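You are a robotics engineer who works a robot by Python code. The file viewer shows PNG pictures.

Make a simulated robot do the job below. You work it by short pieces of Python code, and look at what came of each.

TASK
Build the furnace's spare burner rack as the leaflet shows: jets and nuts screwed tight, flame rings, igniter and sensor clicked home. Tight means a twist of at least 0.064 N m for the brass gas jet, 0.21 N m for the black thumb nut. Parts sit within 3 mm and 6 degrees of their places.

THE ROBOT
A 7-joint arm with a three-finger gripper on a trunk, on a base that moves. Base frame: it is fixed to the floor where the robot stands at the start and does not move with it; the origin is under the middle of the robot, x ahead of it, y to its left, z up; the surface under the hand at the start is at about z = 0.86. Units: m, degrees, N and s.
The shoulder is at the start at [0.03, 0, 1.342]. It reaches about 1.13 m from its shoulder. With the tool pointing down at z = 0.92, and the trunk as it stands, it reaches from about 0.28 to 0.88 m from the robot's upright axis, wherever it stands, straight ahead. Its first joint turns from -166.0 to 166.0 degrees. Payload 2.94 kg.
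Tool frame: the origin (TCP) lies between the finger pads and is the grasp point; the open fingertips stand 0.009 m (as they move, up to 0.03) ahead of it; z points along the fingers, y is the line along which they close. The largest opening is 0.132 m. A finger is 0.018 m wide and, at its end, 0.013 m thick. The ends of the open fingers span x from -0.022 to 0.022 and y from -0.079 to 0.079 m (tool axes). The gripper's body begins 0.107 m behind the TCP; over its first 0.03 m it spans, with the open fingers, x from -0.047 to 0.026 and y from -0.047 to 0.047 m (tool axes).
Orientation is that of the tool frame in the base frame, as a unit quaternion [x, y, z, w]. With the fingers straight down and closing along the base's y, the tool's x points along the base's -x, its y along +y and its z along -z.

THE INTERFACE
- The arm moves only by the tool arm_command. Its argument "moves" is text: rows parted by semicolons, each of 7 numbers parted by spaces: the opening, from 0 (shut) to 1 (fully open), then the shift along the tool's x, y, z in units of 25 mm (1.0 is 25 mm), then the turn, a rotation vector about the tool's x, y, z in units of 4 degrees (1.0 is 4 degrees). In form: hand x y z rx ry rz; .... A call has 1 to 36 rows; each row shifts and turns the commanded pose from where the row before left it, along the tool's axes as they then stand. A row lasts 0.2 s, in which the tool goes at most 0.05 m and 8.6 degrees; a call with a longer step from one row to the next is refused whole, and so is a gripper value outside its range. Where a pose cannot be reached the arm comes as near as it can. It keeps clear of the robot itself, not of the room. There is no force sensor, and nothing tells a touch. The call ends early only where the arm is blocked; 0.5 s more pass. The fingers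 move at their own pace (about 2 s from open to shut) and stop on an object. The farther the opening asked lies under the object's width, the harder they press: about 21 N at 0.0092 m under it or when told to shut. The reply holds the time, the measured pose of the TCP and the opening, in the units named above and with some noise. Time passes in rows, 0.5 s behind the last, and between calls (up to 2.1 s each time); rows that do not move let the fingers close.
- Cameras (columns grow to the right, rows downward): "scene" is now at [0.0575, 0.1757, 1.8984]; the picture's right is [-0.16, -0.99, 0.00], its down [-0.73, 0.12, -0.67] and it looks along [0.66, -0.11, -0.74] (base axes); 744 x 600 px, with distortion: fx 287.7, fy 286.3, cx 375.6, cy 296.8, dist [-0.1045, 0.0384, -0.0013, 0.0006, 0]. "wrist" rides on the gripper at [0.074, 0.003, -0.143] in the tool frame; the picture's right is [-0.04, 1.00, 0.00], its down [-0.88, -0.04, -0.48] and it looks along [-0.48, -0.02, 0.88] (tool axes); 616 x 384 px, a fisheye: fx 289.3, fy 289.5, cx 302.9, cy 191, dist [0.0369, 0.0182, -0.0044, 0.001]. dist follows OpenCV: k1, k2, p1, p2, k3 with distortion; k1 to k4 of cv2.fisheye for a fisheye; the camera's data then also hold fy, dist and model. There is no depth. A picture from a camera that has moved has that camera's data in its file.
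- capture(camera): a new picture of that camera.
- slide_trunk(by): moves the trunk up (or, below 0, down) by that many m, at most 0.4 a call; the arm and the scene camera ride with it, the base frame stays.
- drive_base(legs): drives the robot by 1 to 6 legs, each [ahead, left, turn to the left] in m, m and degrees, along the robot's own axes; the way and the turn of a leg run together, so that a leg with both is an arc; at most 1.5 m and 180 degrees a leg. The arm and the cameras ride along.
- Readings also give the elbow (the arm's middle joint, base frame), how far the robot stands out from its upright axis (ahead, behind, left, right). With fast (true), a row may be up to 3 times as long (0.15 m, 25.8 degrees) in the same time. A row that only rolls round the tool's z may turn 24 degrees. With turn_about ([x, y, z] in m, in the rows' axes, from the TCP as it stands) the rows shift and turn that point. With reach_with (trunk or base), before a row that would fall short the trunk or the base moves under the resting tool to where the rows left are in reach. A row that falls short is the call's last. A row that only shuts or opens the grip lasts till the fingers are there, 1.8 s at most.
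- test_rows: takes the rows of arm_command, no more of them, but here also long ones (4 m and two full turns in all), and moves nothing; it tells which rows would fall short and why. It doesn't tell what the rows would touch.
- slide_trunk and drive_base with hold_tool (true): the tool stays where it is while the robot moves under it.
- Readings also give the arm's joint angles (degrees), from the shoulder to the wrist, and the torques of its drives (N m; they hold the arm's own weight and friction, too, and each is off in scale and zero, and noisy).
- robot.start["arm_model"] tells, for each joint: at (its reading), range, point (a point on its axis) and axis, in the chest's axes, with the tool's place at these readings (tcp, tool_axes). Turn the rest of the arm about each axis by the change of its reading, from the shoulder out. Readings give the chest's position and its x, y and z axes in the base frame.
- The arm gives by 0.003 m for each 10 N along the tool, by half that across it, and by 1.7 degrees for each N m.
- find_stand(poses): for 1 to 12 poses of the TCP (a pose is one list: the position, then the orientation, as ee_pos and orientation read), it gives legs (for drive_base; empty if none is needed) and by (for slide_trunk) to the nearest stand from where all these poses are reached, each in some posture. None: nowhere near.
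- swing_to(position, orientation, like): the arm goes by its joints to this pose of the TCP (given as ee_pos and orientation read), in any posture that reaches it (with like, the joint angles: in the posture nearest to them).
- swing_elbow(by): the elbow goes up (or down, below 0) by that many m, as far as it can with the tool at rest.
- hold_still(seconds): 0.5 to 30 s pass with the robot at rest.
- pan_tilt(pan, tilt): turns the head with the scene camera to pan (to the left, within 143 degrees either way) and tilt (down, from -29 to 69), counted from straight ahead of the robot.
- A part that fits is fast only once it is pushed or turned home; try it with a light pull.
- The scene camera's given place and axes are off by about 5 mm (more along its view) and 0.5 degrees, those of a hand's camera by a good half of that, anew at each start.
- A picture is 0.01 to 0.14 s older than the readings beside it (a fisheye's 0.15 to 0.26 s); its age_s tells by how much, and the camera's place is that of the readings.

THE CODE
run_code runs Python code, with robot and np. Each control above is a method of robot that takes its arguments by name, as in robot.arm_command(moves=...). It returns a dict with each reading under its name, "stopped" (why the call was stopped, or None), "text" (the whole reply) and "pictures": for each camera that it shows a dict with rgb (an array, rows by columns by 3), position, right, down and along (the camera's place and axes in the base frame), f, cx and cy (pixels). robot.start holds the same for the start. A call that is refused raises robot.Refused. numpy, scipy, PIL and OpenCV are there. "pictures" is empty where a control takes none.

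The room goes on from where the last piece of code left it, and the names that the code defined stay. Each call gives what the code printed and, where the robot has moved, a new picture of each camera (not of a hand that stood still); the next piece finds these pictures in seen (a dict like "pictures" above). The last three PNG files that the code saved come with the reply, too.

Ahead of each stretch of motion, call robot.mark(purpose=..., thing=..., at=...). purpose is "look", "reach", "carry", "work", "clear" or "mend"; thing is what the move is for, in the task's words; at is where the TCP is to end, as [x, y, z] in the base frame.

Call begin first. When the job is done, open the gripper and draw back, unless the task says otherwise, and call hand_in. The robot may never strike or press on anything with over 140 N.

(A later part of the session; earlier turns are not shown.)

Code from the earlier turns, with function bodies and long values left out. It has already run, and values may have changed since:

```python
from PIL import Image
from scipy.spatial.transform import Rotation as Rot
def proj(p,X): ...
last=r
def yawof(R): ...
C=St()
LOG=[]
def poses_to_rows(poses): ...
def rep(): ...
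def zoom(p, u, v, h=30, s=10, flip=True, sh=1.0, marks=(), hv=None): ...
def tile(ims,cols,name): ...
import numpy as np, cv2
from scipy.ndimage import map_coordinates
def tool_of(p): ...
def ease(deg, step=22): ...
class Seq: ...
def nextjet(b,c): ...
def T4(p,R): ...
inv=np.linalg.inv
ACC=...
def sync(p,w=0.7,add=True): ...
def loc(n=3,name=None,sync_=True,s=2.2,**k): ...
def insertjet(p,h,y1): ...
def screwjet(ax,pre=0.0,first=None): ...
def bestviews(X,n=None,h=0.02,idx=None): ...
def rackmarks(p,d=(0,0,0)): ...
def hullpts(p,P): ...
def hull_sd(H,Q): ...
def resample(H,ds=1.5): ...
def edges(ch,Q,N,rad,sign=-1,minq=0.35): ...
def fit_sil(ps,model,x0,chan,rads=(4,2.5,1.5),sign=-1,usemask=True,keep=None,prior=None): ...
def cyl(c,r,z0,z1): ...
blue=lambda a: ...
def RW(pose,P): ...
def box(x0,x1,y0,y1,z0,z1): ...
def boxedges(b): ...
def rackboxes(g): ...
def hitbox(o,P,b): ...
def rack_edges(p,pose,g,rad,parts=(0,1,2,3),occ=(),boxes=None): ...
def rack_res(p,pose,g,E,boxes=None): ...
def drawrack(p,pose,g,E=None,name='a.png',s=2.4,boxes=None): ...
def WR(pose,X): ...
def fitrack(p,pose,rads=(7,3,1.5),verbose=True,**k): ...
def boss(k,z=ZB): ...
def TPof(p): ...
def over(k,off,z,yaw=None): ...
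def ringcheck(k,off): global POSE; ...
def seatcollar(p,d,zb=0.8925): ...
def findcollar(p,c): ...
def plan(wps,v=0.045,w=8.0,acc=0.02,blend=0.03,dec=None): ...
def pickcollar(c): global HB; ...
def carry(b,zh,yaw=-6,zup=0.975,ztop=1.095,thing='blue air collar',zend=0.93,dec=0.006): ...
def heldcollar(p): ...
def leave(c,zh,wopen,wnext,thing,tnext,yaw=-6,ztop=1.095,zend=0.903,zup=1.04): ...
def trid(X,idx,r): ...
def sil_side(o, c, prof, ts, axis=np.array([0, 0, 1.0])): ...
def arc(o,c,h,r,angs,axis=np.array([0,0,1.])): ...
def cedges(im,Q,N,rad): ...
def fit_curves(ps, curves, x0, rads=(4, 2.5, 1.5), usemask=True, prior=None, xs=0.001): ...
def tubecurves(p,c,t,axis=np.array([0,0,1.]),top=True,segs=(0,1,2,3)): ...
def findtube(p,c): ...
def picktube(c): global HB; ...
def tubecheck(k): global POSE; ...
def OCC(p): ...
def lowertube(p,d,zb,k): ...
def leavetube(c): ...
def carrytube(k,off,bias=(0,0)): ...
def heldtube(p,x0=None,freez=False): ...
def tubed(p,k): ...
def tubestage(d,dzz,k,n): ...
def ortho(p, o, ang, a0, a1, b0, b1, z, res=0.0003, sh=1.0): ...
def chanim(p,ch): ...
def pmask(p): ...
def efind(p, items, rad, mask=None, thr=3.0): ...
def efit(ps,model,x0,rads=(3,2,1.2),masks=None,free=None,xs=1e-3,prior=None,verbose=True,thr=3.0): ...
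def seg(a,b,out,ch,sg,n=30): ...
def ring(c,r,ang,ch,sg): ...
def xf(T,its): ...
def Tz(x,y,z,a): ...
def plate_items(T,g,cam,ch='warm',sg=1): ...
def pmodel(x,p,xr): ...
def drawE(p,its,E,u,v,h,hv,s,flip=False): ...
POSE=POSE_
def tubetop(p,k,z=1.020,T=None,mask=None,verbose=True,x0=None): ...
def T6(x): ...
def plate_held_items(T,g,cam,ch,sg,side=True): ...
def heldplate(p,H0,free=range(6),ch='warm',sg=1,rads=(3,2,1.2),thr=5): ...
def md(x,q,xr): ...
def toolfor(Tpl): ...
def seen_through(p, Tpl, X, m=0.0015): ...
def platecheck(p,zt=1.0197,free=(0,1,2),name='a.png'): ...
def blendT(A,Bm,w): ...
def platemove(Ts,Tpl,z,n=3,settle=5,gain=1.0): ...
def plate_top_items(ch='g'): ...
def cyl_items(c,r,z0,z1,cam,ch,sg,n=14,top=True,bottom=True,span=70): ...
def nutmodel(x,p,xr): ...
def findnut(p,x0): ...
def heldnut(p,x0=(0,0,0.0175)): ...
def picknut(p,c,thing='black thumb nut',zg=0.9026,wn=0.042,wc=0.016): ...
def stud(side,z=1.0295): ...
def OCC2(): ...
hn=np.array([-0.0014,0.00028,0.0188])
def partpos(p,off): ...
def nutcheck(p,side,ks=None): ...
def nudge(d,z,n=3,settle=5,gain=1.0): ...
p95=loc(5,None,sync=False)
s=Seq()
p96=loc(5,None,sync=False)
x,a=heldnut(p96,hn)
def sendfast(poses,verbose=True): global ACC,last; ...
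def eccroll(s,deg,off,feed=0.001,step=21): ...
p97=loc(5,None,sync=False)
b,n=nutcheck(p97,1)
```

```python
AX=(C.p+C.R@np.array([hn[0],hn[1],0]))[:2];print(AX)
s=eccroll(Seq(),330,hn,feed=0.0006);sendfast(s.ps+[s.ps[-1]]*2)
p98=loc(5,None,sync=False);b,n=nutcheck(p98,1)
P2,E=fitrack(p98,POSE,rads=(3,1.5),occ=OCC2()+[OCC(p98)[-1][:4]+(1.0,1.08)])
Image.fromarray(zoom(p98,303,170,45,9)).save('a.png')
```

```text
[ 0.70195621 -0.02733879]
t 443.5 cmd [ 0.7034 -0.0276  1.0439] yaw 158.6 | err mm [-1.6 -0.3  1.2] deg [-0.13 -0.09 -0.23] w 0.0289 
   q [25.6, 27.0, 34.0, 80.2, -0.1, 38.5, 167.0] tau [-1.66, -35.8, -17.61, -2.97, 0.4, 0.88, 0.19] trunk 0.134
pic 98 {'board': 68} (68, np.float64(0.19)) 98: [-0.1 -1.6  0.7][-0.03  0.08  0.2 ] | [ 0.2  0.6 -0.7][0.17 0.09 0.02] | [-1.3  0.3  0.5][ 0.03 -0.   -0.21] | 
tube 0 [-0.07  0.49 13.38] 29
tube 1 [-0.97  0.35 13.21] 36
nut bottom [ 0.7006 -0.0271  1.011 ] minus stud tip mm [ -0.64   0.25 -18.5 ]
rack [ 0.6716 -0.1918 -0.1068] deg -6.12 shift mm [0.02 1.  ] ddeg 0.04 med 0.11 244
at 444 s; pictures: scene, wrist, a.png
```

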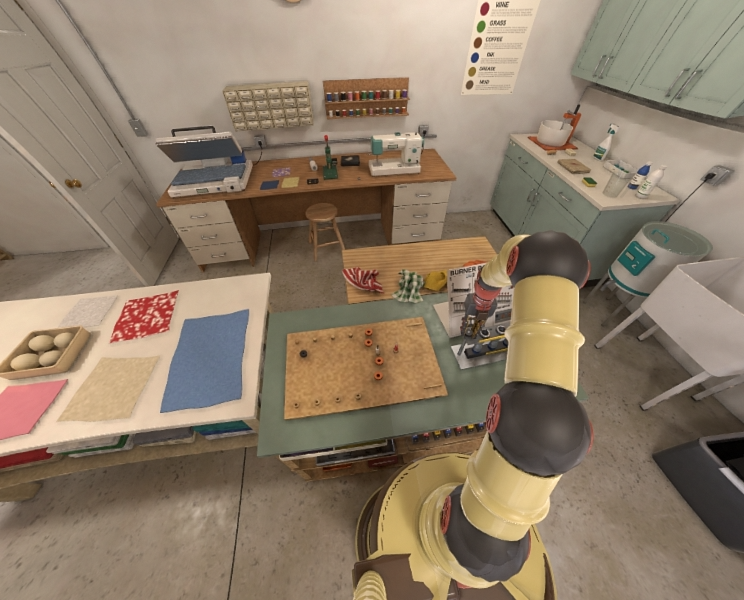

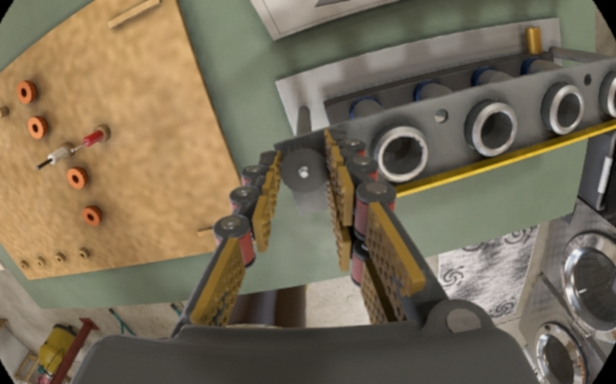

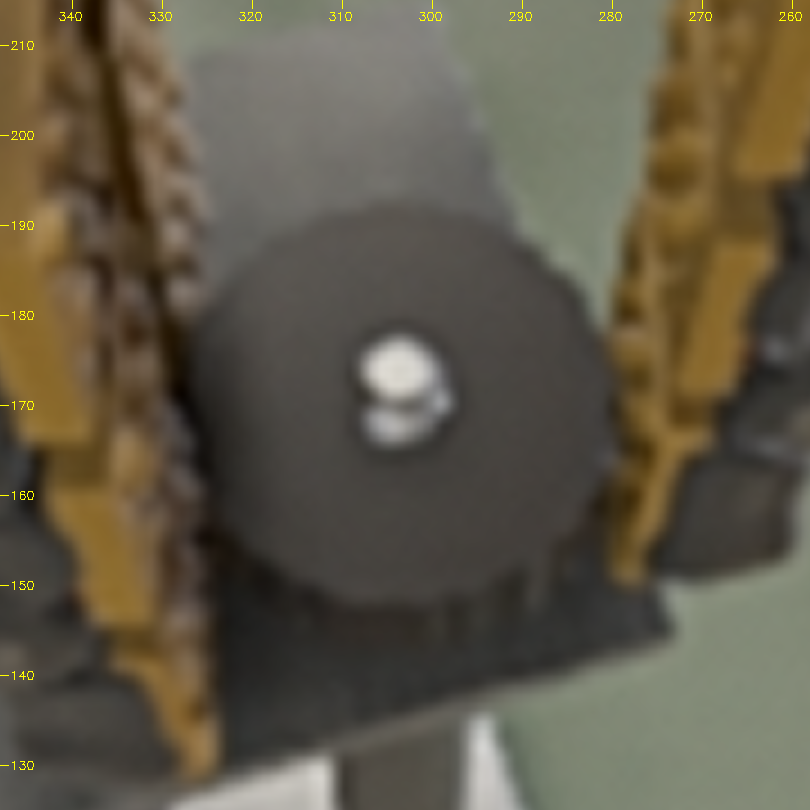

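```python
def restroke(ax,z,back,fwd,wo=0.038,wc=0.016,settle=2):
    s=Seq().grip(wo);s.p=np.array([ax[0],ax[1],z]);s.add().roll(-back).grip(wc).roll(fwd);s.run(settle=settle)
ims=[]
restroke(AX,1.0438,300,300)
p99=loc(4,None,sync=False);b,n=nutcheck(p99,1);ims.append(zoom(p99,303,170,35,9))
restroke(AX,1.0432,300,300)
p100=loc(4,None,sync=False);b,n=nutcheck(p100,1);ims.append(zoom(p100,303,170,35,9))
P2,E=fitrack(p100,POSE,rads=(3,1.5),occ=OCC2()+[OCC(p100)[-1][:4]+(1.0,1.08)])
tile([zoom(p98,303,170,35,9)]+ims,3,'a.png')
```

```text
t 452.9 cmd [ 0.702  -0.0273  1.0438] yaw 158.6 | err mm [-0.9  0.2 -0.8] deg [-0.   -0.   -0.12] w 0.0292 
   q [25.7, 27.3, 33.9, 80.3, 0.0, 38.4, 166.7] tau [-0.02, -39.21, -21.13, -6.31, 0.35, -0.74, 0.16] trunk 0.134
pic 99 {'board': 67} (67, np.float64(0.17)) 99: [ 0.5 -2.1  0.9][-0.02  0.07  0.08] | [-0.6  0.2 -0.1][ 0.09  0.04 -0.03] | [-1.5  0.4 -0.9][ 0.09  0.04 -0.14] | 
tube 0 [-0.14  0.5  13.48] 31
tube 1 [-1.01  0.22 13.21] 36
nut bottom [ 0.699  -0.0266  1.0096] minus stud tip mm [ -2.22   0.73 -19.95]
t 461.8 cmd [ 0.702  -0.0273  1.0432] yaw 158.6 | err mm [-2.1 -0.3  0.1] deg [-0.11  0.02 -0.34] w 0.0287 
   q [25.7, 26.9, 34.2, 80.4, -0.1, 38.0, 167.0] tau [2.85, -37.87, -18.73, -4.39, -0.72, 0.58, 0.25] trunk 0.134
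pic 100 {'board': 67} (67, np.float64(0.19)) 100: [-0.4 -1.3  1.4][ 0.02 -0.01  0.04] | [ 1.1  0.6 -1. ][ 0.03 -0.06  0.02] | [-0.9  0.3 -0.9][-0.08 -0.04 -0.33] | 
tube 0 [-1.000e-02  4.400e-01  1.342e+01] 32
tube 1 [-0.94  0.1  13.22] 36
nut bottom [ 0.6997 -0.0268  1.0089] minus stud tip mm [ -1.66   0.55 -20.55]
rack [ 0.6716 -0.192  -0.1066] deg -6.11 shift mm [0.09 0.82] ddeg 0.05 med 0.08 246
at 462 s; pictures: scene, wrist, a.png
```

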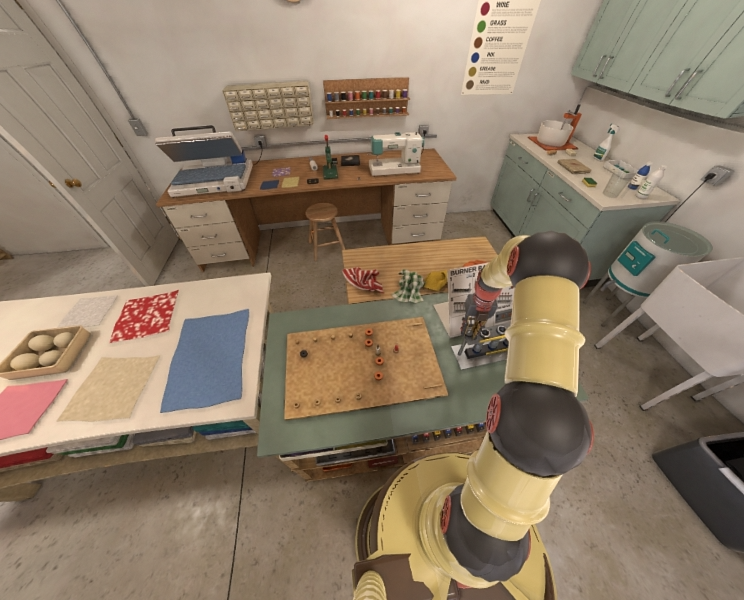

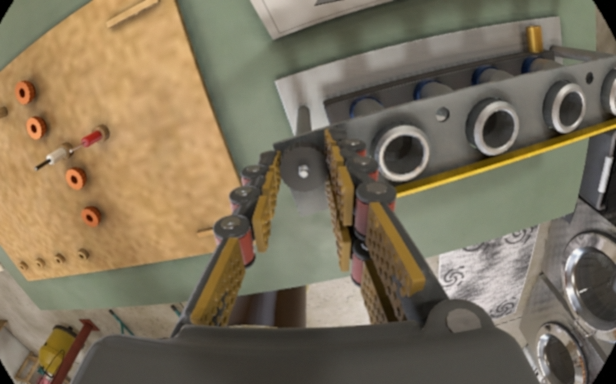

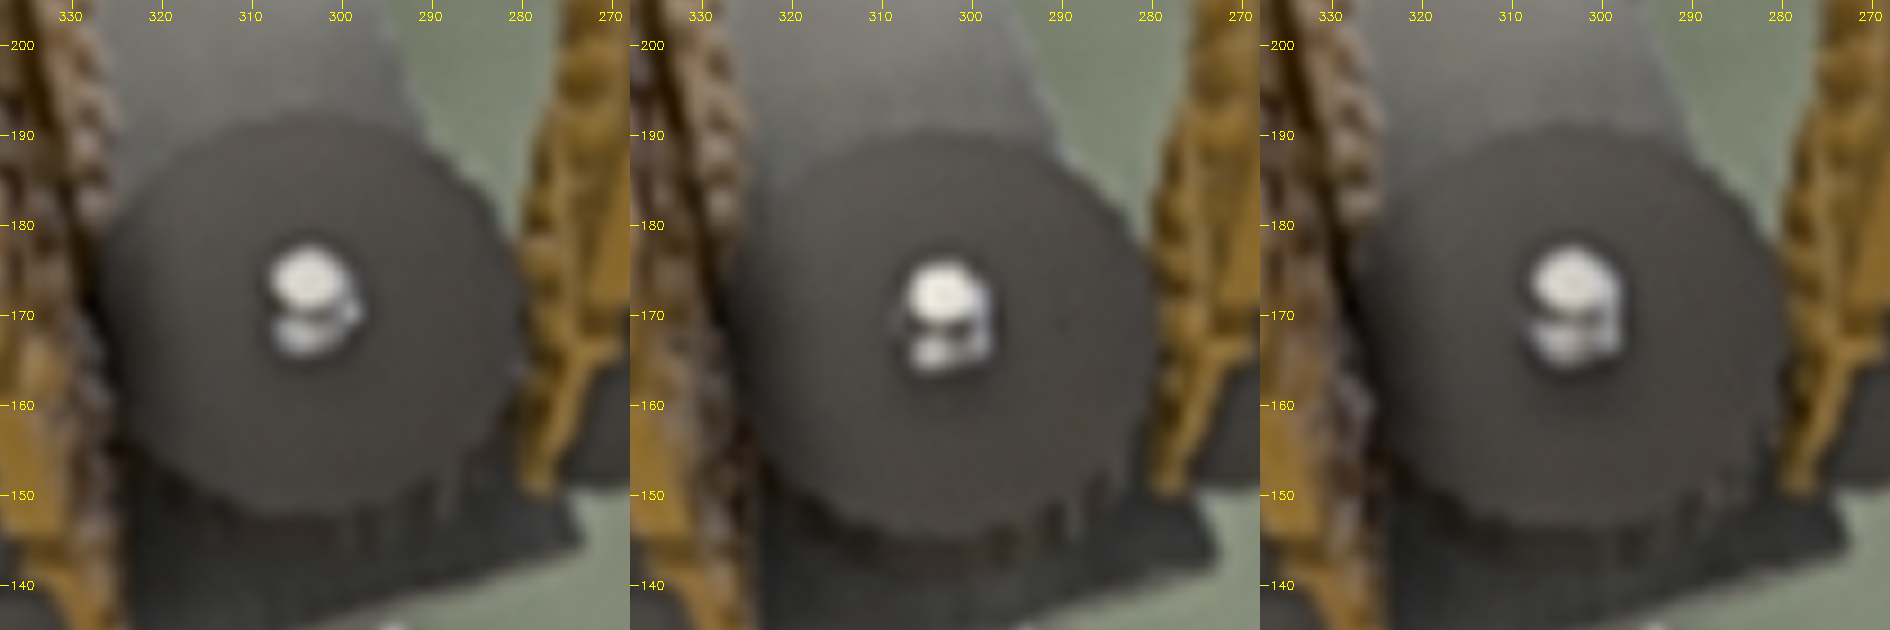

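```python
restroke(AX,1.0430,250,190,settle=1)
p101=loc(4,None,sync=False);b,n=nutcheck(p101,1)
P2,E=fitrack(p101,POSE,rads=(3,1.5),occ=OCC2()+[OCC(p101)[-1][:4]+(1.0,1.08)])
tile([zoom(p101,303,170,35,9)],3,'a.png')
```

```text
t 469.2 cmd [ 0.702  -0.0273  1.043 ] yaw -141.4 | err mm [-2.2 -0.8  0.1] deg [-0.15  0.07 -0.02] w 0.0287 
   q [25.7, 26.9, 34.1, 80.6, -0.1, 37.9, 106.8] tau [0.79, -39.04, -19.45, -3.79, 0.14, 0.89, 0.27] trunk 0.134
pic 101 {'leaf': 35} (35, np.float64(0.27)) 101: [2.9 0.8 0.6][-0.24  0.04  1.05] | [ 2.6  2.  -2.1][-0.22  0.01  0.91] | [ 0.5  1.2 -2. ][-0.36  0.08  0.9 ] | 
Traceback (most recent call last):
  File "code137", line 7, in nutcheck
    for k in ks: d.append(tubetop(p,k,1.0194,mask=pmask(p))[:2])
                          ~~~~~~~^^^^^^^^^^^^^^^^^^^^^^^^^^
  File "code120", line 4, in tubetop
    x,E=efit([p],md,[0,0,0.0131] if x0 is None else x0,rads=(2.5,1.5),masks=[mask],verbose=False,thr=10)
        ~~~~^^^^^^^^^^^^^^^^^^^^^^^^^^^^^^^^^^^^^^^^^^^^^^^^^^^^^^^^^^^^^^^^^^^^^^^^^^^^^^^^^^^^^^^^^^^^
  File "code116", line 46, in efit
    s=least_squares(res,x[free],x_scale=xs,loss='soft_l1',f_scale=0.3);x[free]=s.x
  File "code116", line 45, in res
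    return np.concatenate(o)
           ~~~~~~~~~~~~~~^^^
ValueError: need at least one array to concatenate
at 469 s; pictures: scene, wrist
```

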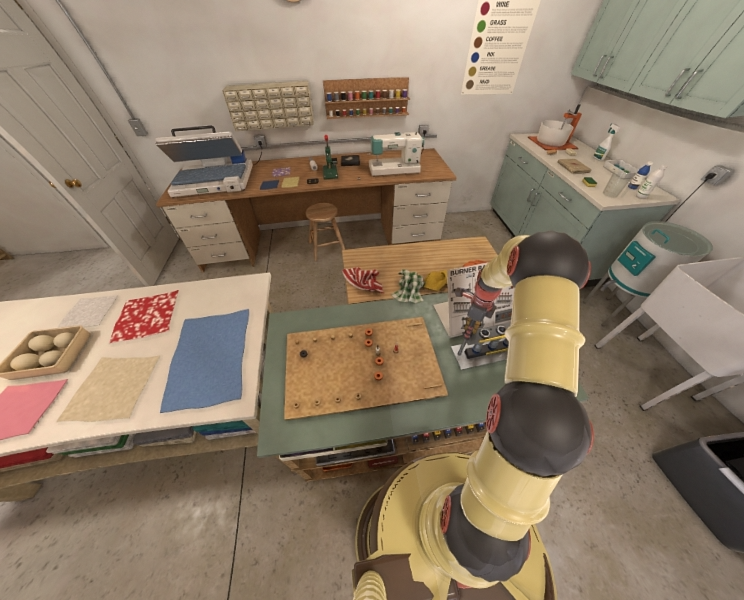

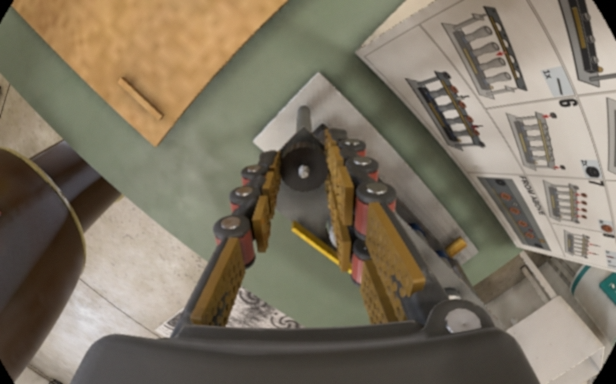

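```python
pA=loc(8,None,sync=False)
Seq().roll(55,step=14).run(settle=3)
pB=loc(8,None,sync=False)
def boost(a,g=3.0): return np.clip(a.astype(float)*g,0,255).astype(np.uint8)
tile([boost(zoom(p,303,170,35,12),2.2) for p in (pA,pB)],2,'a.png')
P2,E=fitrack(pB,POSE,rads=(3,1.5),occ=OCC2()+[OCC(pB)[-1][:4]+(1.0,1.08)])
```

```text
pic 102 {'leaf': 35} (35, np.float64(0.27)) 102: [2.9 0.8 0.6][-0.24  0.04  1.05] | [ 2.6  2.  -2.1][-0.22  0.01  0.91] | [ 0.5  1.2 -2. ][-0.36  0.08  0.9 ] | 
t 471.1 cmd [ 0.702  -0.0273  1.043 ] yaw 163.6 | err mm [-1.8 -0.3 -0.1] deg [-0.19  0.26 -0.1 ] w 0.0287 
   q [25.6, 27.0, 34.1, 80.4, -0.1, 38.1, 161.8] tau [1.51, -40.69, -20.41, -4.69, 0.2, 0.93, 0.12] trunk 0.134
pic 103 {'board': 59} (59, np.float64(0.2)) 103: [ 0.5 -0.5  1.1][0.08 0.03 0.03] | [ 0.8  0.5 -1. ][ 0.21 -0.22 -0.  ] | [-0.9  0.3 -1.1][ 0.02  0.04 -0.11] | 
rack [ 0.6713 -0.1919 -0.107 ] deg -6.13 shift mm [-0.21  0.92] ddeg 0.03 med 0.09 244
at 471 s; pictures: scene, wrist, a.png
```

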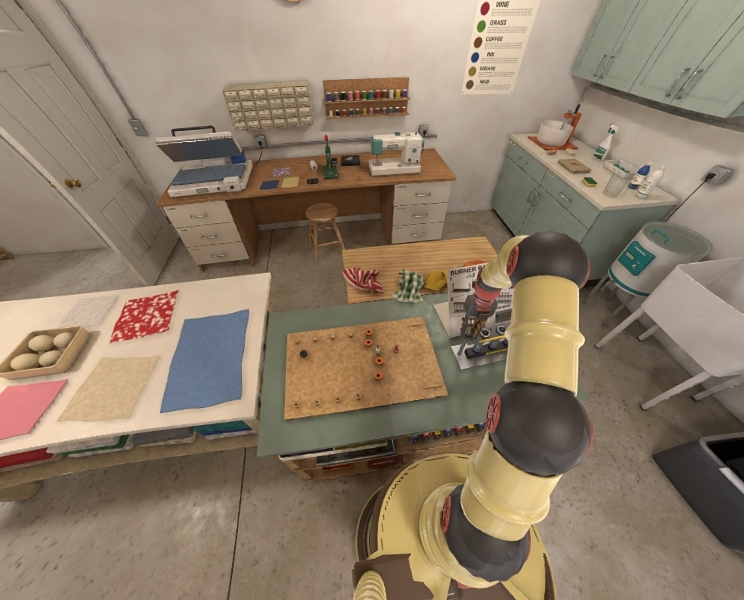

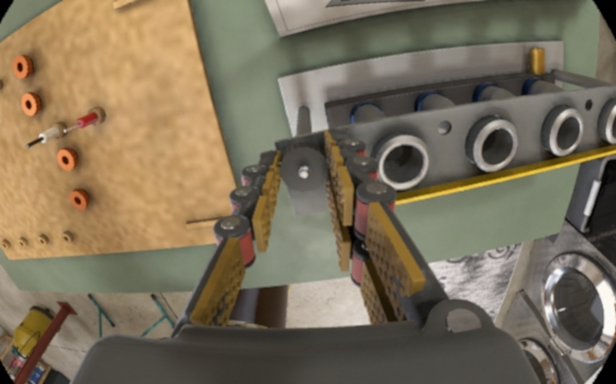

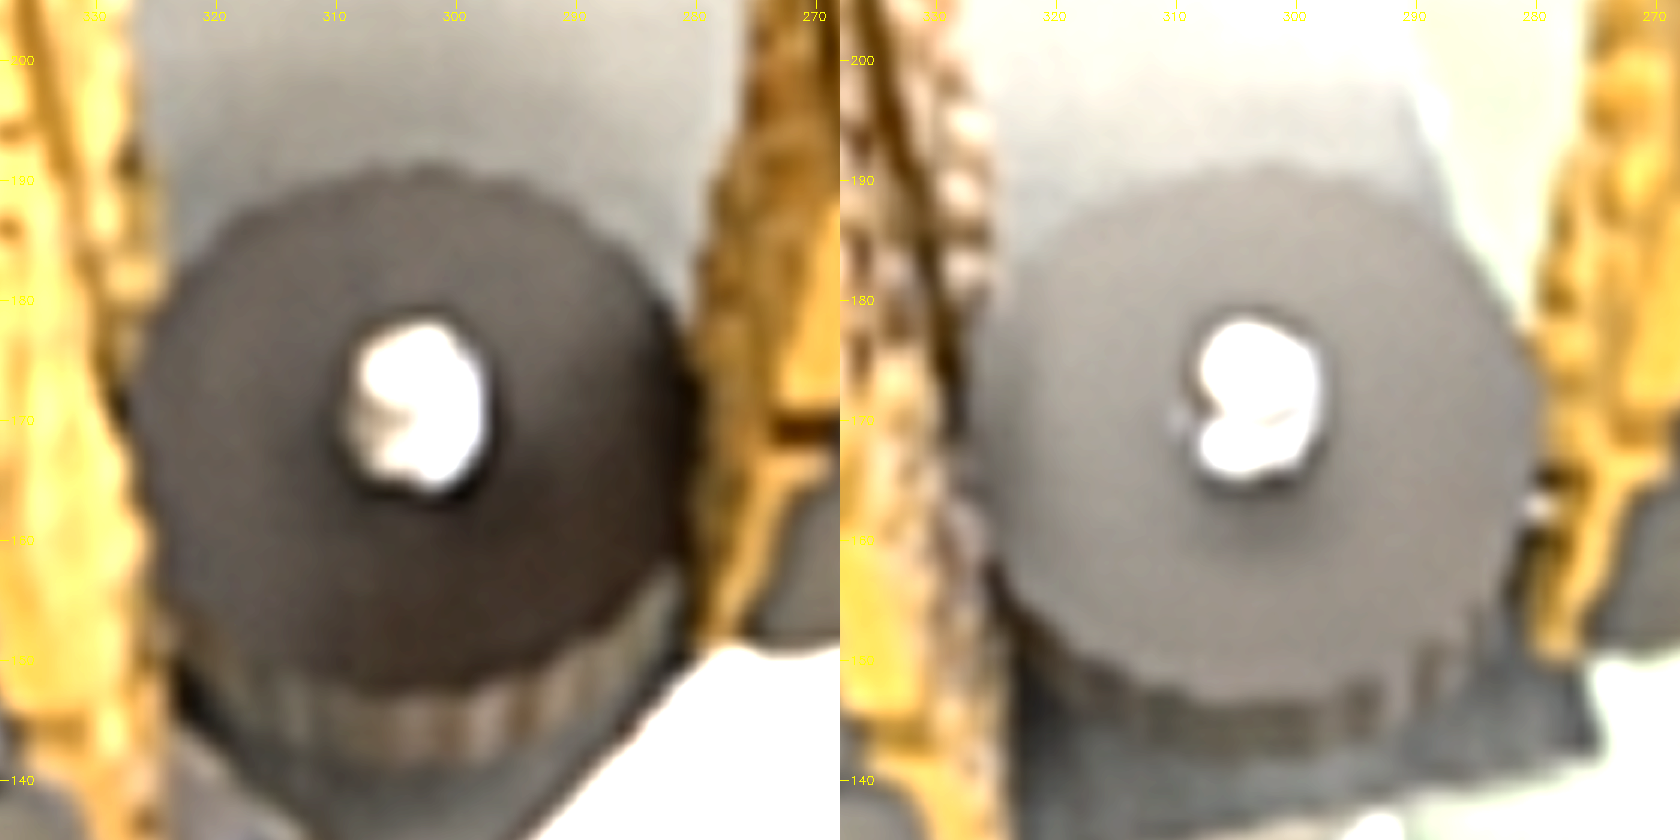

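```python
def nutheight(p,draw=False):
    Tp=TPof(p);Tp['rgb']=p['rgb']
    def md(x,q,xr): return [tuple(ring((x[0],x[1],0.019),0.0143,180+np.linspace(-42,42,24),'g',0)),tuple(ring((x[0],x[1],0.019),0.0143,np.linspace(-42,42,24),'g',0))]
    x,E=efit([Tp],md,[-0.0005,0.0003],rads=(2.5,1.5,1.2),thr=1.5,verbose=False)
    g=chanim(p,'g')[165:183,294:313];w=np.clip(g-0.5*(g.max()+np.median(g)),0,None);w[:4]=0
    vv,uu=np.mgrid[165:183,294:313];col=g[:,7:12].mean(1);h=0.5*(col.max()+col[-1]);k=np.where(col>h)[0][-1];vtop=165+k+(col[k]-h)/(col[k]-col[k+1])
    c=proj(Tp,np.array([[x[0],x[1],0.019]]))[0]
    return x,c,vtop,vtop-c[1]
for p,a in ((p97,0),(p98,330),(p99,630),(p100,930),(pA,1120),(pB,1175)):
    x,c,vt,d=nutheight(p);print(a,(x*1e3).round(2),c.round(2),round(vt,2),'d %.2f'%d,'tool z %.4f'%tool_of(p)[0][2])
def knurl(p,x):
    Tp=TPof(p);g=chanim(p,'g');an=np.arange(-50,50.1,1.0);val=0
    for z in (0.022,0.0235,0.025,0.0265):
        u=proj(Tp,ring((x[0],x[1],z),0.0145,an,'g',0)[0]);val=val+map_coordinates(g,[u[:,1],u[:,0]],order=3)
    from scipy.ndimage import gaussian_filter1d as gf
    v=val/gf(val,8)-1;return an,v
for p in (p98,p99,p100,pA,pB):
    an,v=knurl(p,nutheight(p)[0]);w=np.hanning(len(an));sp={N:(v*w*np.exp(-1j*N*np.radians(an))).sum() for N in range(16,50,2)};N=max(sp,key=lambda k:abs(sp[k]))
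    print(N,[(k,round(abs(sp[k]),2),round(np.degrees(np.angle(sp[k])))) for k in (24,28,30,32,36)])
```

```text
0 [-1.34  0.1 ] [303.23 170.94] 175.36 d 4.42 tool z 1.0456
330 [-1.36  0.79] [304.37 170.92] 176.72 d 5.80 tool z 1.0444
630 [0.41 0.74] [304.18 168.27] 175.2 d 6.92 tool z 1.0429
930 [-0.32  1.32] [305.17 169.33] 176.71 d 7.37 tool z 1.0423
1120 [-0.67 -0.15] [302.79 169.95] 177.45 d 7.50 tool z 1.0410
1175 [-0.49  1.33] [305.21 169.58] 177.24 d 7.66 tool z 1.0419
28 [(24, np.float64(0.53), -160), (28, np.float64(0.79), -108), (30, np.float64(0.54), -100), (32, np.float64(0.31), -82), (36, np.float64(0.27), -12)]
22 [(24, np.float64(0.55), 178), (28, np.float64(0.78), -81), (30, np.float64(0.52), -67), (32, np.float64(0.16), -54), (36, np.float64(0.02), 27)]
20 [(24, np.float64(0.41), -112), (28, np.float64(0.54), -9), (30, np.float64(0.44), -15), (32, np.float64(0.28), -26), (36, np.float64(0.12), 41)]
20 [(24, np.float64(1.62), -109), (28, np.float64(1.32), -81), (30, np.float64(0.74), -77), (32, np.float64(0.21), -74), (36, np.float64(0.09), 33)]
20 [(24, np.float64(0.45), 44), (28, np.float64(0.71), 100), (30, np.float64(0.34), 96), (32, np.float64(0.09), 7), (36, np.float64(0.14), -75)]
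at 471 s; pictures: none, as the robot has not moved
```

```python
Seq().roll(6,step=3).run(settle=2)
pC=loc(8,None,sync=False)
tile([boost(zoom(p,303,158,28,15,hv=22),2.2) for p in (pB,pC)],2,'a.png')
for p in (pB,pC):
    x=nutheight(p)[0];an,v=knurl(p,x);w=np.hanning(len(an));print((x*1e3).round(2),[(k,round(float(abs(z)),2),round(np.degrees(np.angle(z)))) for k in (26,28,30) for z in [(v*w*np.exp(-1j*k*np.radians(an))).sum()]])
```

```text
t 472.2 cmd [ 0.702  -0.0273  1.043 ] yaw 157.6 | err mm [-1.7 -0.3 -0.1] deg [-0.09  0.13  0.08] w 0.0287 
   q [25.6, 27.0, 34.1, 80.4, -0.1, 38.1, 167.7] tau [0.65, -40.64, -19.21, -4.43, -0.07, 0.84, 0.14] trunk 0.134
pic 104 {'board': 68} (68, np.float64(0.19)) 104: [ 0.9 -0.5  1.1][0.01 0.   0.02] | [ 1.1  0.5 -0.9][ 0.09 -0.06 -0.03] | [-0.6  0.2 -1. ][0.   0.08 0.05] | 
[-0.49  1.33] [(26, 0.75, 90), (28, 0.71, 100), (30, 0.34, 96)]
[-0.11  0.62] [(26, 0.76, 9), (28, 0.7, 19), (30, 0.31, 19)]
at 472 s; pictures: scene, wrist, a.png
```

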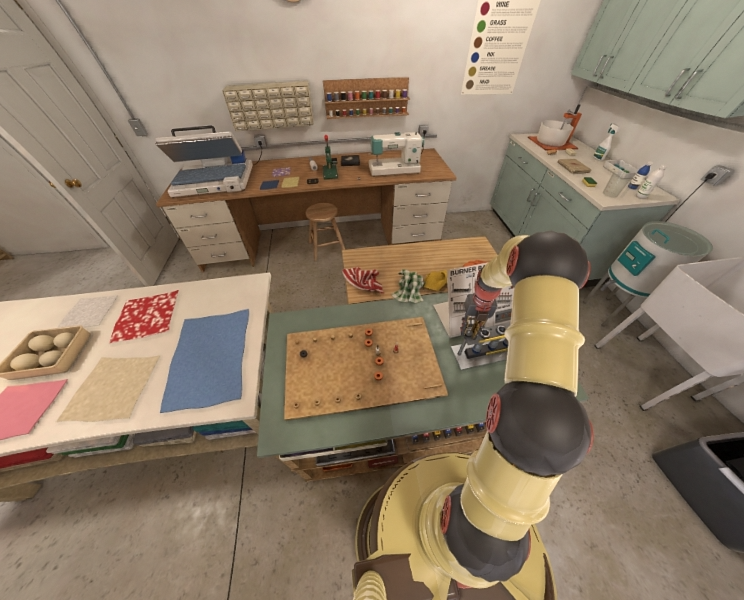

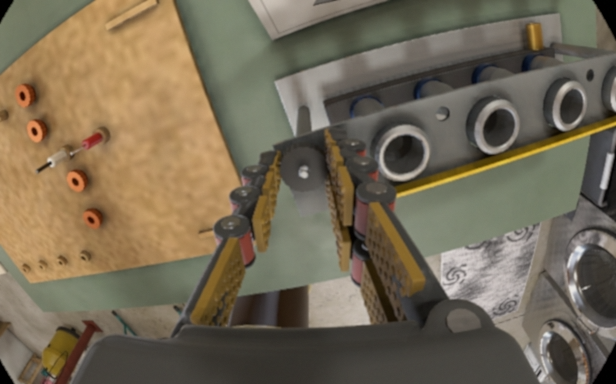

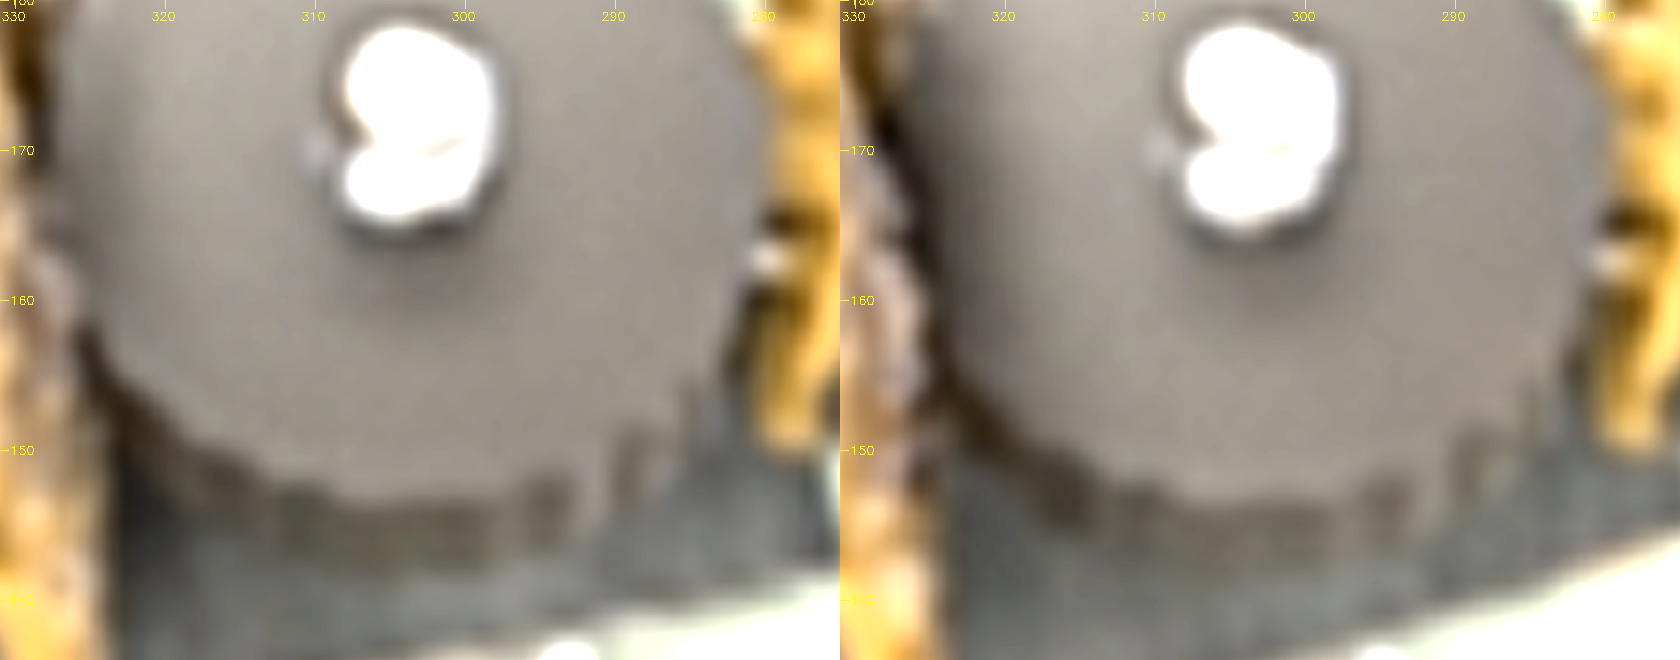

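```python
restroke(AX,1.0424,300,130,settle=3)
pA=loc(8,None,sync=False);print(nutheight(pA))
Image.fromarray(boost(zoom(pA,303,165,30,12),2.0)).save('a.png')
```

```text
t 479.5 cmd [ 0.702  -0.0273  1.0424] yaw -32.4 | err mm [-0.5 -1.9 -0.1] deg [-0.35 -0.38 -0.18] w 0.0287 
   q [25.7, 26.7, 34.3, 80.7, -0.1, 37.4, -2.0] tau [-0.57, -39.26, -18.66, -2.97, 0.36, 1.66, 0.12] trunk 0.134
pic 105 {'board': 22, 'leaf': 8} (30, np.float64(0.22)) 105: [0.5 1.  1.1][-0.05  0.04  0.13] | [-0.2  1.9 -0.6][-0.09  0.12 -0.15] | [-0.6  0.  -0.7][-0.44 -0.26 -0.33] | 
(array([-0.00016272,  0.00074791]), array([304.22277271, 169.13228362]), np.float64(177.52668178081512), np.float64(8.394398162793692))
at 480 s; pictures: scene, wrist, a.png
```

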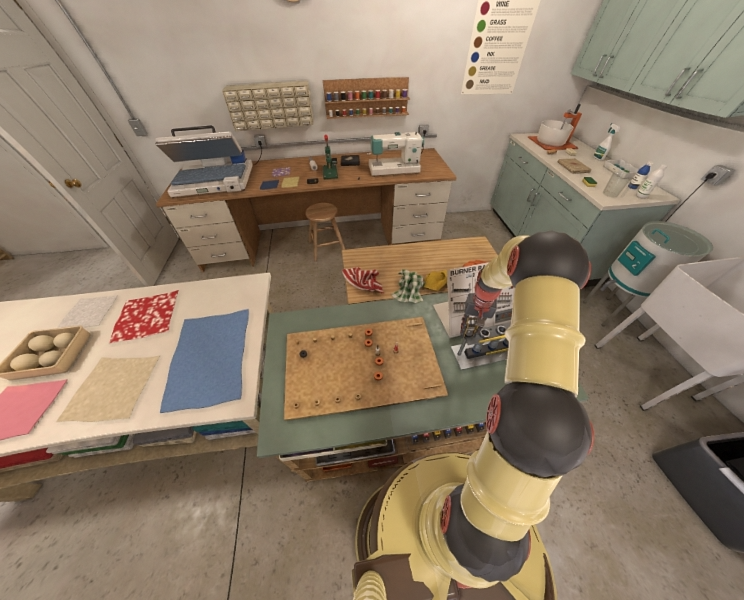

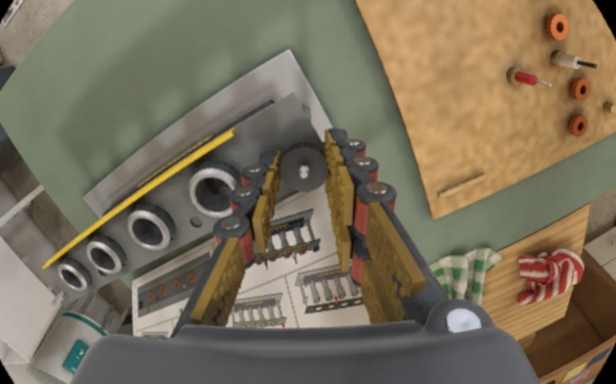

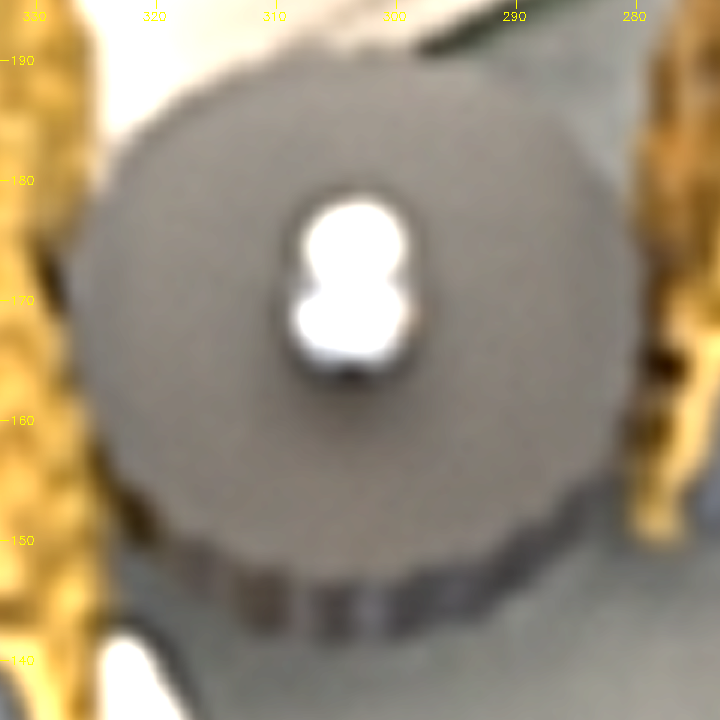

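```python
Seq().roll(160).run(settle=3)
pB=loc(8,None,sync=False);print(nutheight(pB))
P2,E=fitrack(pB,POSE,rads=(3,1.5),occ=OCC2()+[OCC(pB)[-1][:4]+(1.0,1.08)])
Image.fromarray(boost(zoom(pB,303,165,30,12),2.0)).save('a.png')
```

```text
t 482.0 cmd [ 0.702  -0.0273  1.0424] yaw 167.6 | err mm [ 0.9 -1.  -0.4] deg [ 0.1  -0.13 -0.18] w 0.0287 
   q [25.8, 27.0, 34.2, 80.5, 0.4, 37.8, 157.2] tau [3.13, -40.53, -19.8, -4.13, -0.36, 1.02, 0.41] trunk 0.134
pic 106 {'board': 51} (51, np.float64(0.18)) 106: [0.1 1.8 1.4][0.1  0.07 0.13] | [-1.2  1.2 -0.9][ 0.03 -0.07  0.26] | [-0.3  0.2 -1.3][ 0.14 -0.2   0.08] | 
(array([-0.00094423,  0.00035429]), array([303.62889835, 170.33172883]), np.float64(178.99828219413757), np.float64(8.666553367668854))
rack [ 0.6714 -0.1918 -0.1066] deg -6.11 shift mm [-0.14  1.02] ddeg 0.05 med 0.11 243
at 482 s; pictures: scene, wrist, a.png
```

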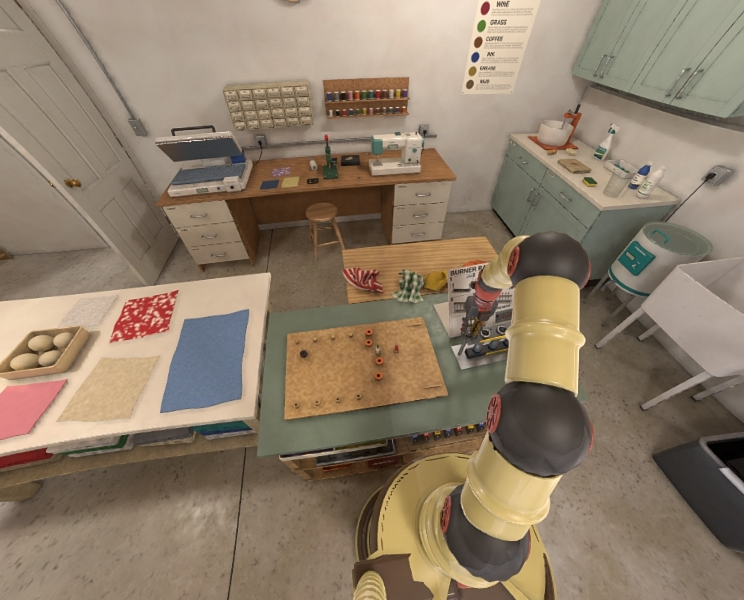

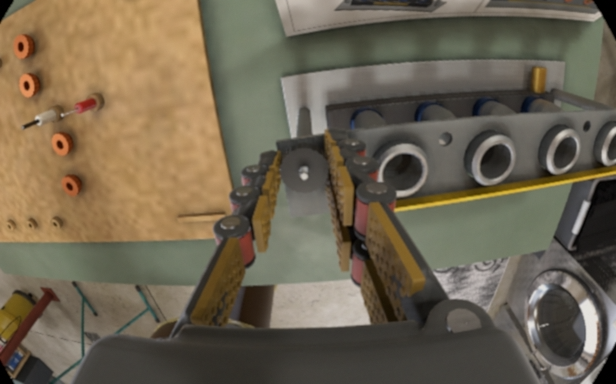

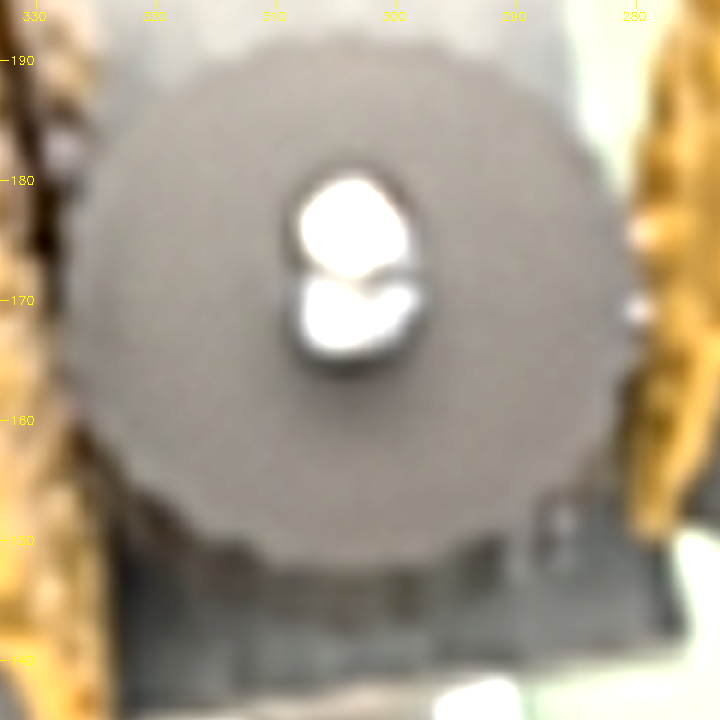

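```python
Seq().roll(7,step=3).run(settle=2)
pC=loc(8,None,sync=False)
tile([boost(zoom(p,303,158,28,15,hv=22),2.2) for p in (pB,pC)],2,'a.png')
x=nutheight(pB)[0]
for p in (pB,pC):
    an,v=knurl(p,x);w=np.hanning(len(an));print((x*1e3).round(2),[(k,round(float(abs(z)),2),round(np.degrees(np.angle(z)))) for k in (26,28,30) for z in [(v*w*np.exp(-1j*k*np.radians(an))).sum()]])
P2,E=fitrack(pC,POSE,rads=(3,1.5),occ=OCC2()+[OCC(pC)[-1][:4]+(1.0,1.08)])
```

```text
t 483.1 cmd [ 0.702  -0.0273  1.0424] yaw 160.6 | err mm [ 1.2 -1.2 -0.4] deg [-0.04 -0.23  0.11] w 0.0287 
   q [25.7, 27.0, 34.2, 80.5, 0.3, 37.8, 164.4] tau [1.59, -40.46, -19.76, -4.03, 0.15, 1.38, 0.36] trunk 0.134
pic 107 {'board': 65} (65, np.float64(0.2)) 107: [ 0.  -0.5  1.4][0.09 0.33 0.19] | [-1.3  0.9 -0.7][ 0.25  0.22 -0.12] | [-0.1 -0.3 -1.1][ 0.21 -0.01 -0.01] | 
[-0.94  0.35] [(26, 0.58, 70), (28, 0.56, 103), (30, 0.39, 101)]
[-0.94  0.35] [(26, 0.63, -114), (28, 0.67, -92), (30, 0.52, -88)]
rack [ 0.6713 -0.192  -0.1068] deg -6.12 shift mm [-0.29  0.76] ddeg 0.03 med 0.1 245
at 483 s; pictures: scene, wrist, a.png
```

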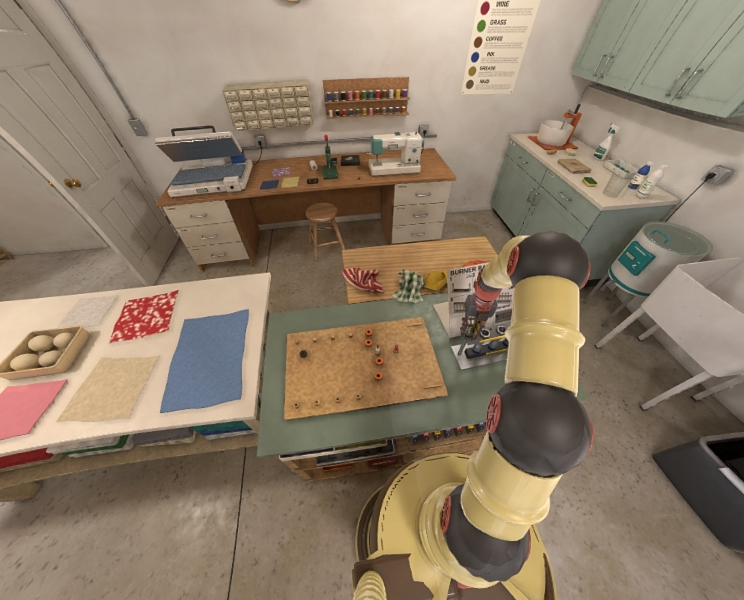

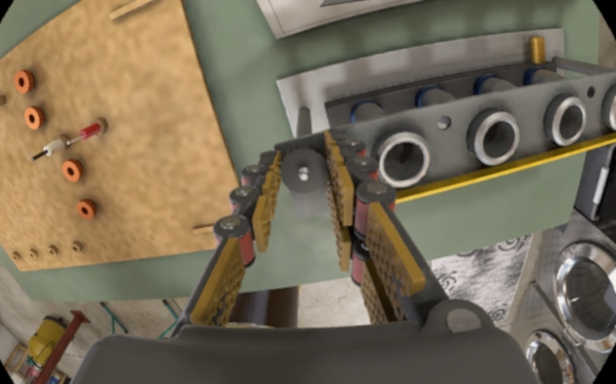

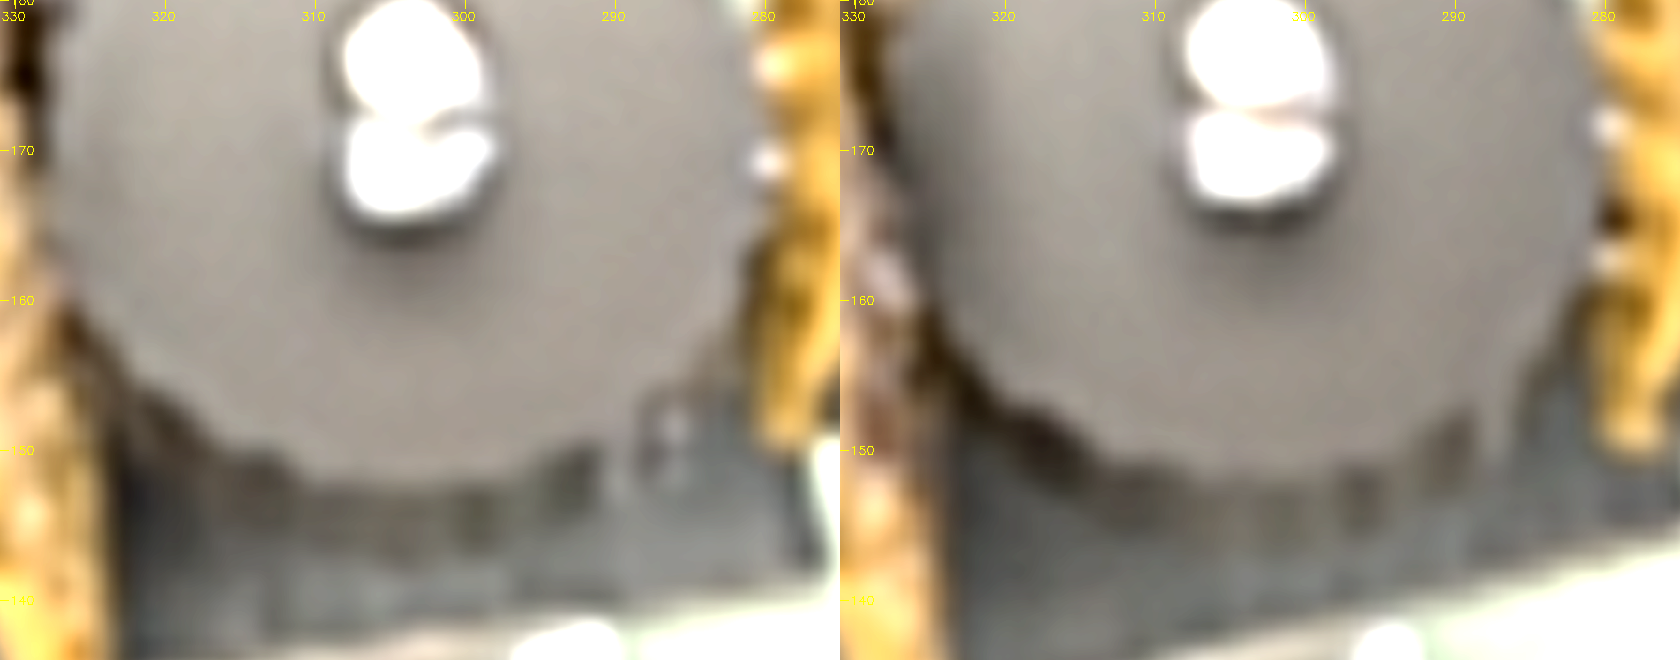

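```python
def taus(n=30):
    T=[];t=[]
    for k in range(n):
        r=robot.capture(camera='wrist')
        if 'joint torques' not in r: print(r.keys(),r['text']);return
        T.append(r['joint torques']);t.append(r['time'])
    T=np.array(T);print('t',t[0],t[-1],'mean',T.mean(0).round(3),'sd',T.std(0).round(3));return T
T=taus(12)
q7=np.array([l[3]['joint torques'][6] for l in LOG]);print(np.median(q7),q7.std(),len(q7));print(q7.round(2))
```

```text
dict_keys(['stopped', 'text', 'taken', 'pictures']) taken
0.16 0.06863137852301833 135
[ 0.22  0.17  0.12  0.11  0.19  0.07  0.21  0.21  0.15  0.23  0.23  0.26
 -0.01  0.21  0.16  0.09  0.03  0.2   0.22  0.15  0.08  0.24  0.12  0.19
  0.16  0.1   0.13  0.18  0.15  0.2   0.13  0.23  0.28  0.09  0.15  0.19
  0.24  0.1   0.19  0.14  0.06  0.21  0.14  0.12  0.11  0.22  0.13  0.15
  0.24  0.07  0.13  0.01  0.19  0.22  0.13  0.11  0.16  0.22  0.08  0.08
  0.07  0.23  0.17  0.17  0.06  0.23  0.15  0.14  0.08  0.09  0.19  0.14
  0.2   0.17  0.15  0.16  0.15  0.09  0.18  0.12  0.15  0.09  0.25  0.09
  0.11  0.29  0.24  0.15  0.16  0.04  0.1   0.23  0.12  0.29  0.19  0.11
  0.02  0.05  0.19  0.11  0.21  0.13  0.14  0.19  0.18  0.11  0.11  0.04
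  0.28  0.15  0.24  0.2   0.17  0.19  0.    0.17  0.08  0.25  0.16  0.17
  0.14  0.17  0.21  0.17  0.19  0.16  0.16  0.18  0.25  0.27  0.12  0.14
  0.12  0.41  0.36]
at 483 s; pictures: none, as the robot has not moved
```

```python
def taus(n=8):
    T=[]
    for k in range(n):
        r=robot.hold_still(seconds=0.5);T.append(r['joint torques'])
    T=np.array(T);print('J7',T[:,6],'mean %.3f'%T[:,6].mean(),'| all',T.mean(0).round(2),'q7',r['joint angles'][6]);return T
T=taus(8)
```

```text
J7 [0.21 0.3  0.29 0.32 0.3  0.31 0.21 0.19] mean 0.266 | all [ 9.000e-01 -4.059e+01 -1.985e+01 -4.320e+00 -1.000e-02  1.350e+00
  2.700e-01] q7 164.6
at 487 s; pictures: scene, wrist
```

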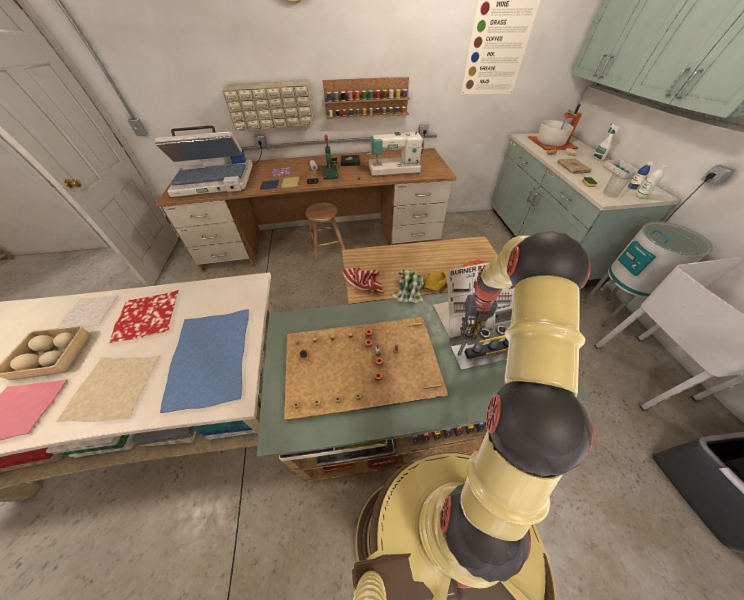

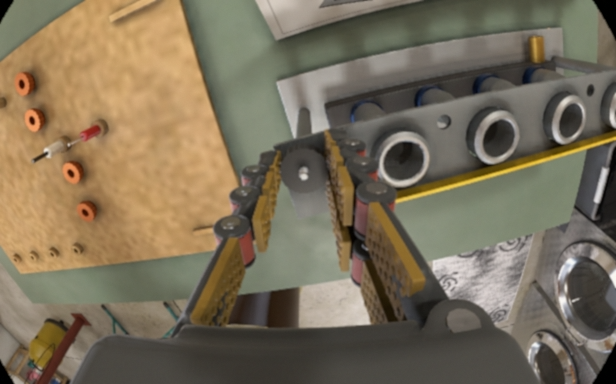

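```python
s=Seq();s.R=s.R@Rot.from_euler('z',5.5,degrees=True).as_matrix();s.add().run()
T=taus(3)
pD=loc(8,None,sync=False)
for p in (pB,pC,pD):
    an,v=knurl(p,x);w=np.hanning(len(an));print(round(yawof(tool_of(p)[1]),2),[(k,round(float(abs(z)),2),round(np.degrees(np.angle(z)))) for k in (24,26,28,30) for z in [(v*w*np.exp(-1j*k*np.radians(an))).sum()]])
tile([boost(zoom(p,303,158,28,11,hv=22),2.2) for p in (pB,pC,pD)],3,'a.png')
```

```text
t 487.8 cmd [ 0.702  -0.0273  1.0424] yaw 155.1 | err mm [ 1.2 -1.5 -0.4] deg [-0.14 -0.09  0.24] w 0.0287 
   q [25.7, 27.1, 34.1, 80.4, 0.2, 37.9, 169.6] tau [1.66, -39.12, -19.98, -3.91, 0.1, 0.97, 0.36] trunk 0.134
J7 [0.43 0.32 0.32] mean 0.357 | all [ 9.800e-01 -3.920e+01 -1.935e+01 -3.780e+00  3.000e-02  1.210e+00
  3.600e-01] q7 169.9
pic 108 {'board': 67} (67, np.float64(0.2)) 108: [ 1.4 -1.   0.9][ 0.11 -0.05  0.07] | [-1.   0.9 -0.8][ 0.26 -0.04 -0.24] | [ 0.2 -0.6 -1.2][ 0.12 -0.13  0.  ] | 
167.63 [(24, 0.81, 16), (26, 0.58, 70), (28, 0.56, 103), (30, 0.39, 101)]
160.54 [(24, 0.65, -163), (26, 0.63, -114), (28, 0.67, -92), (30, 0.52, -88)]
155.06 [(24, 0.53, -41), (26, 0.58, 3), (28, 0.5, 23), (30, 0.26, 44)]
at 489 s; pictures: scene, wrist, a.png
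```

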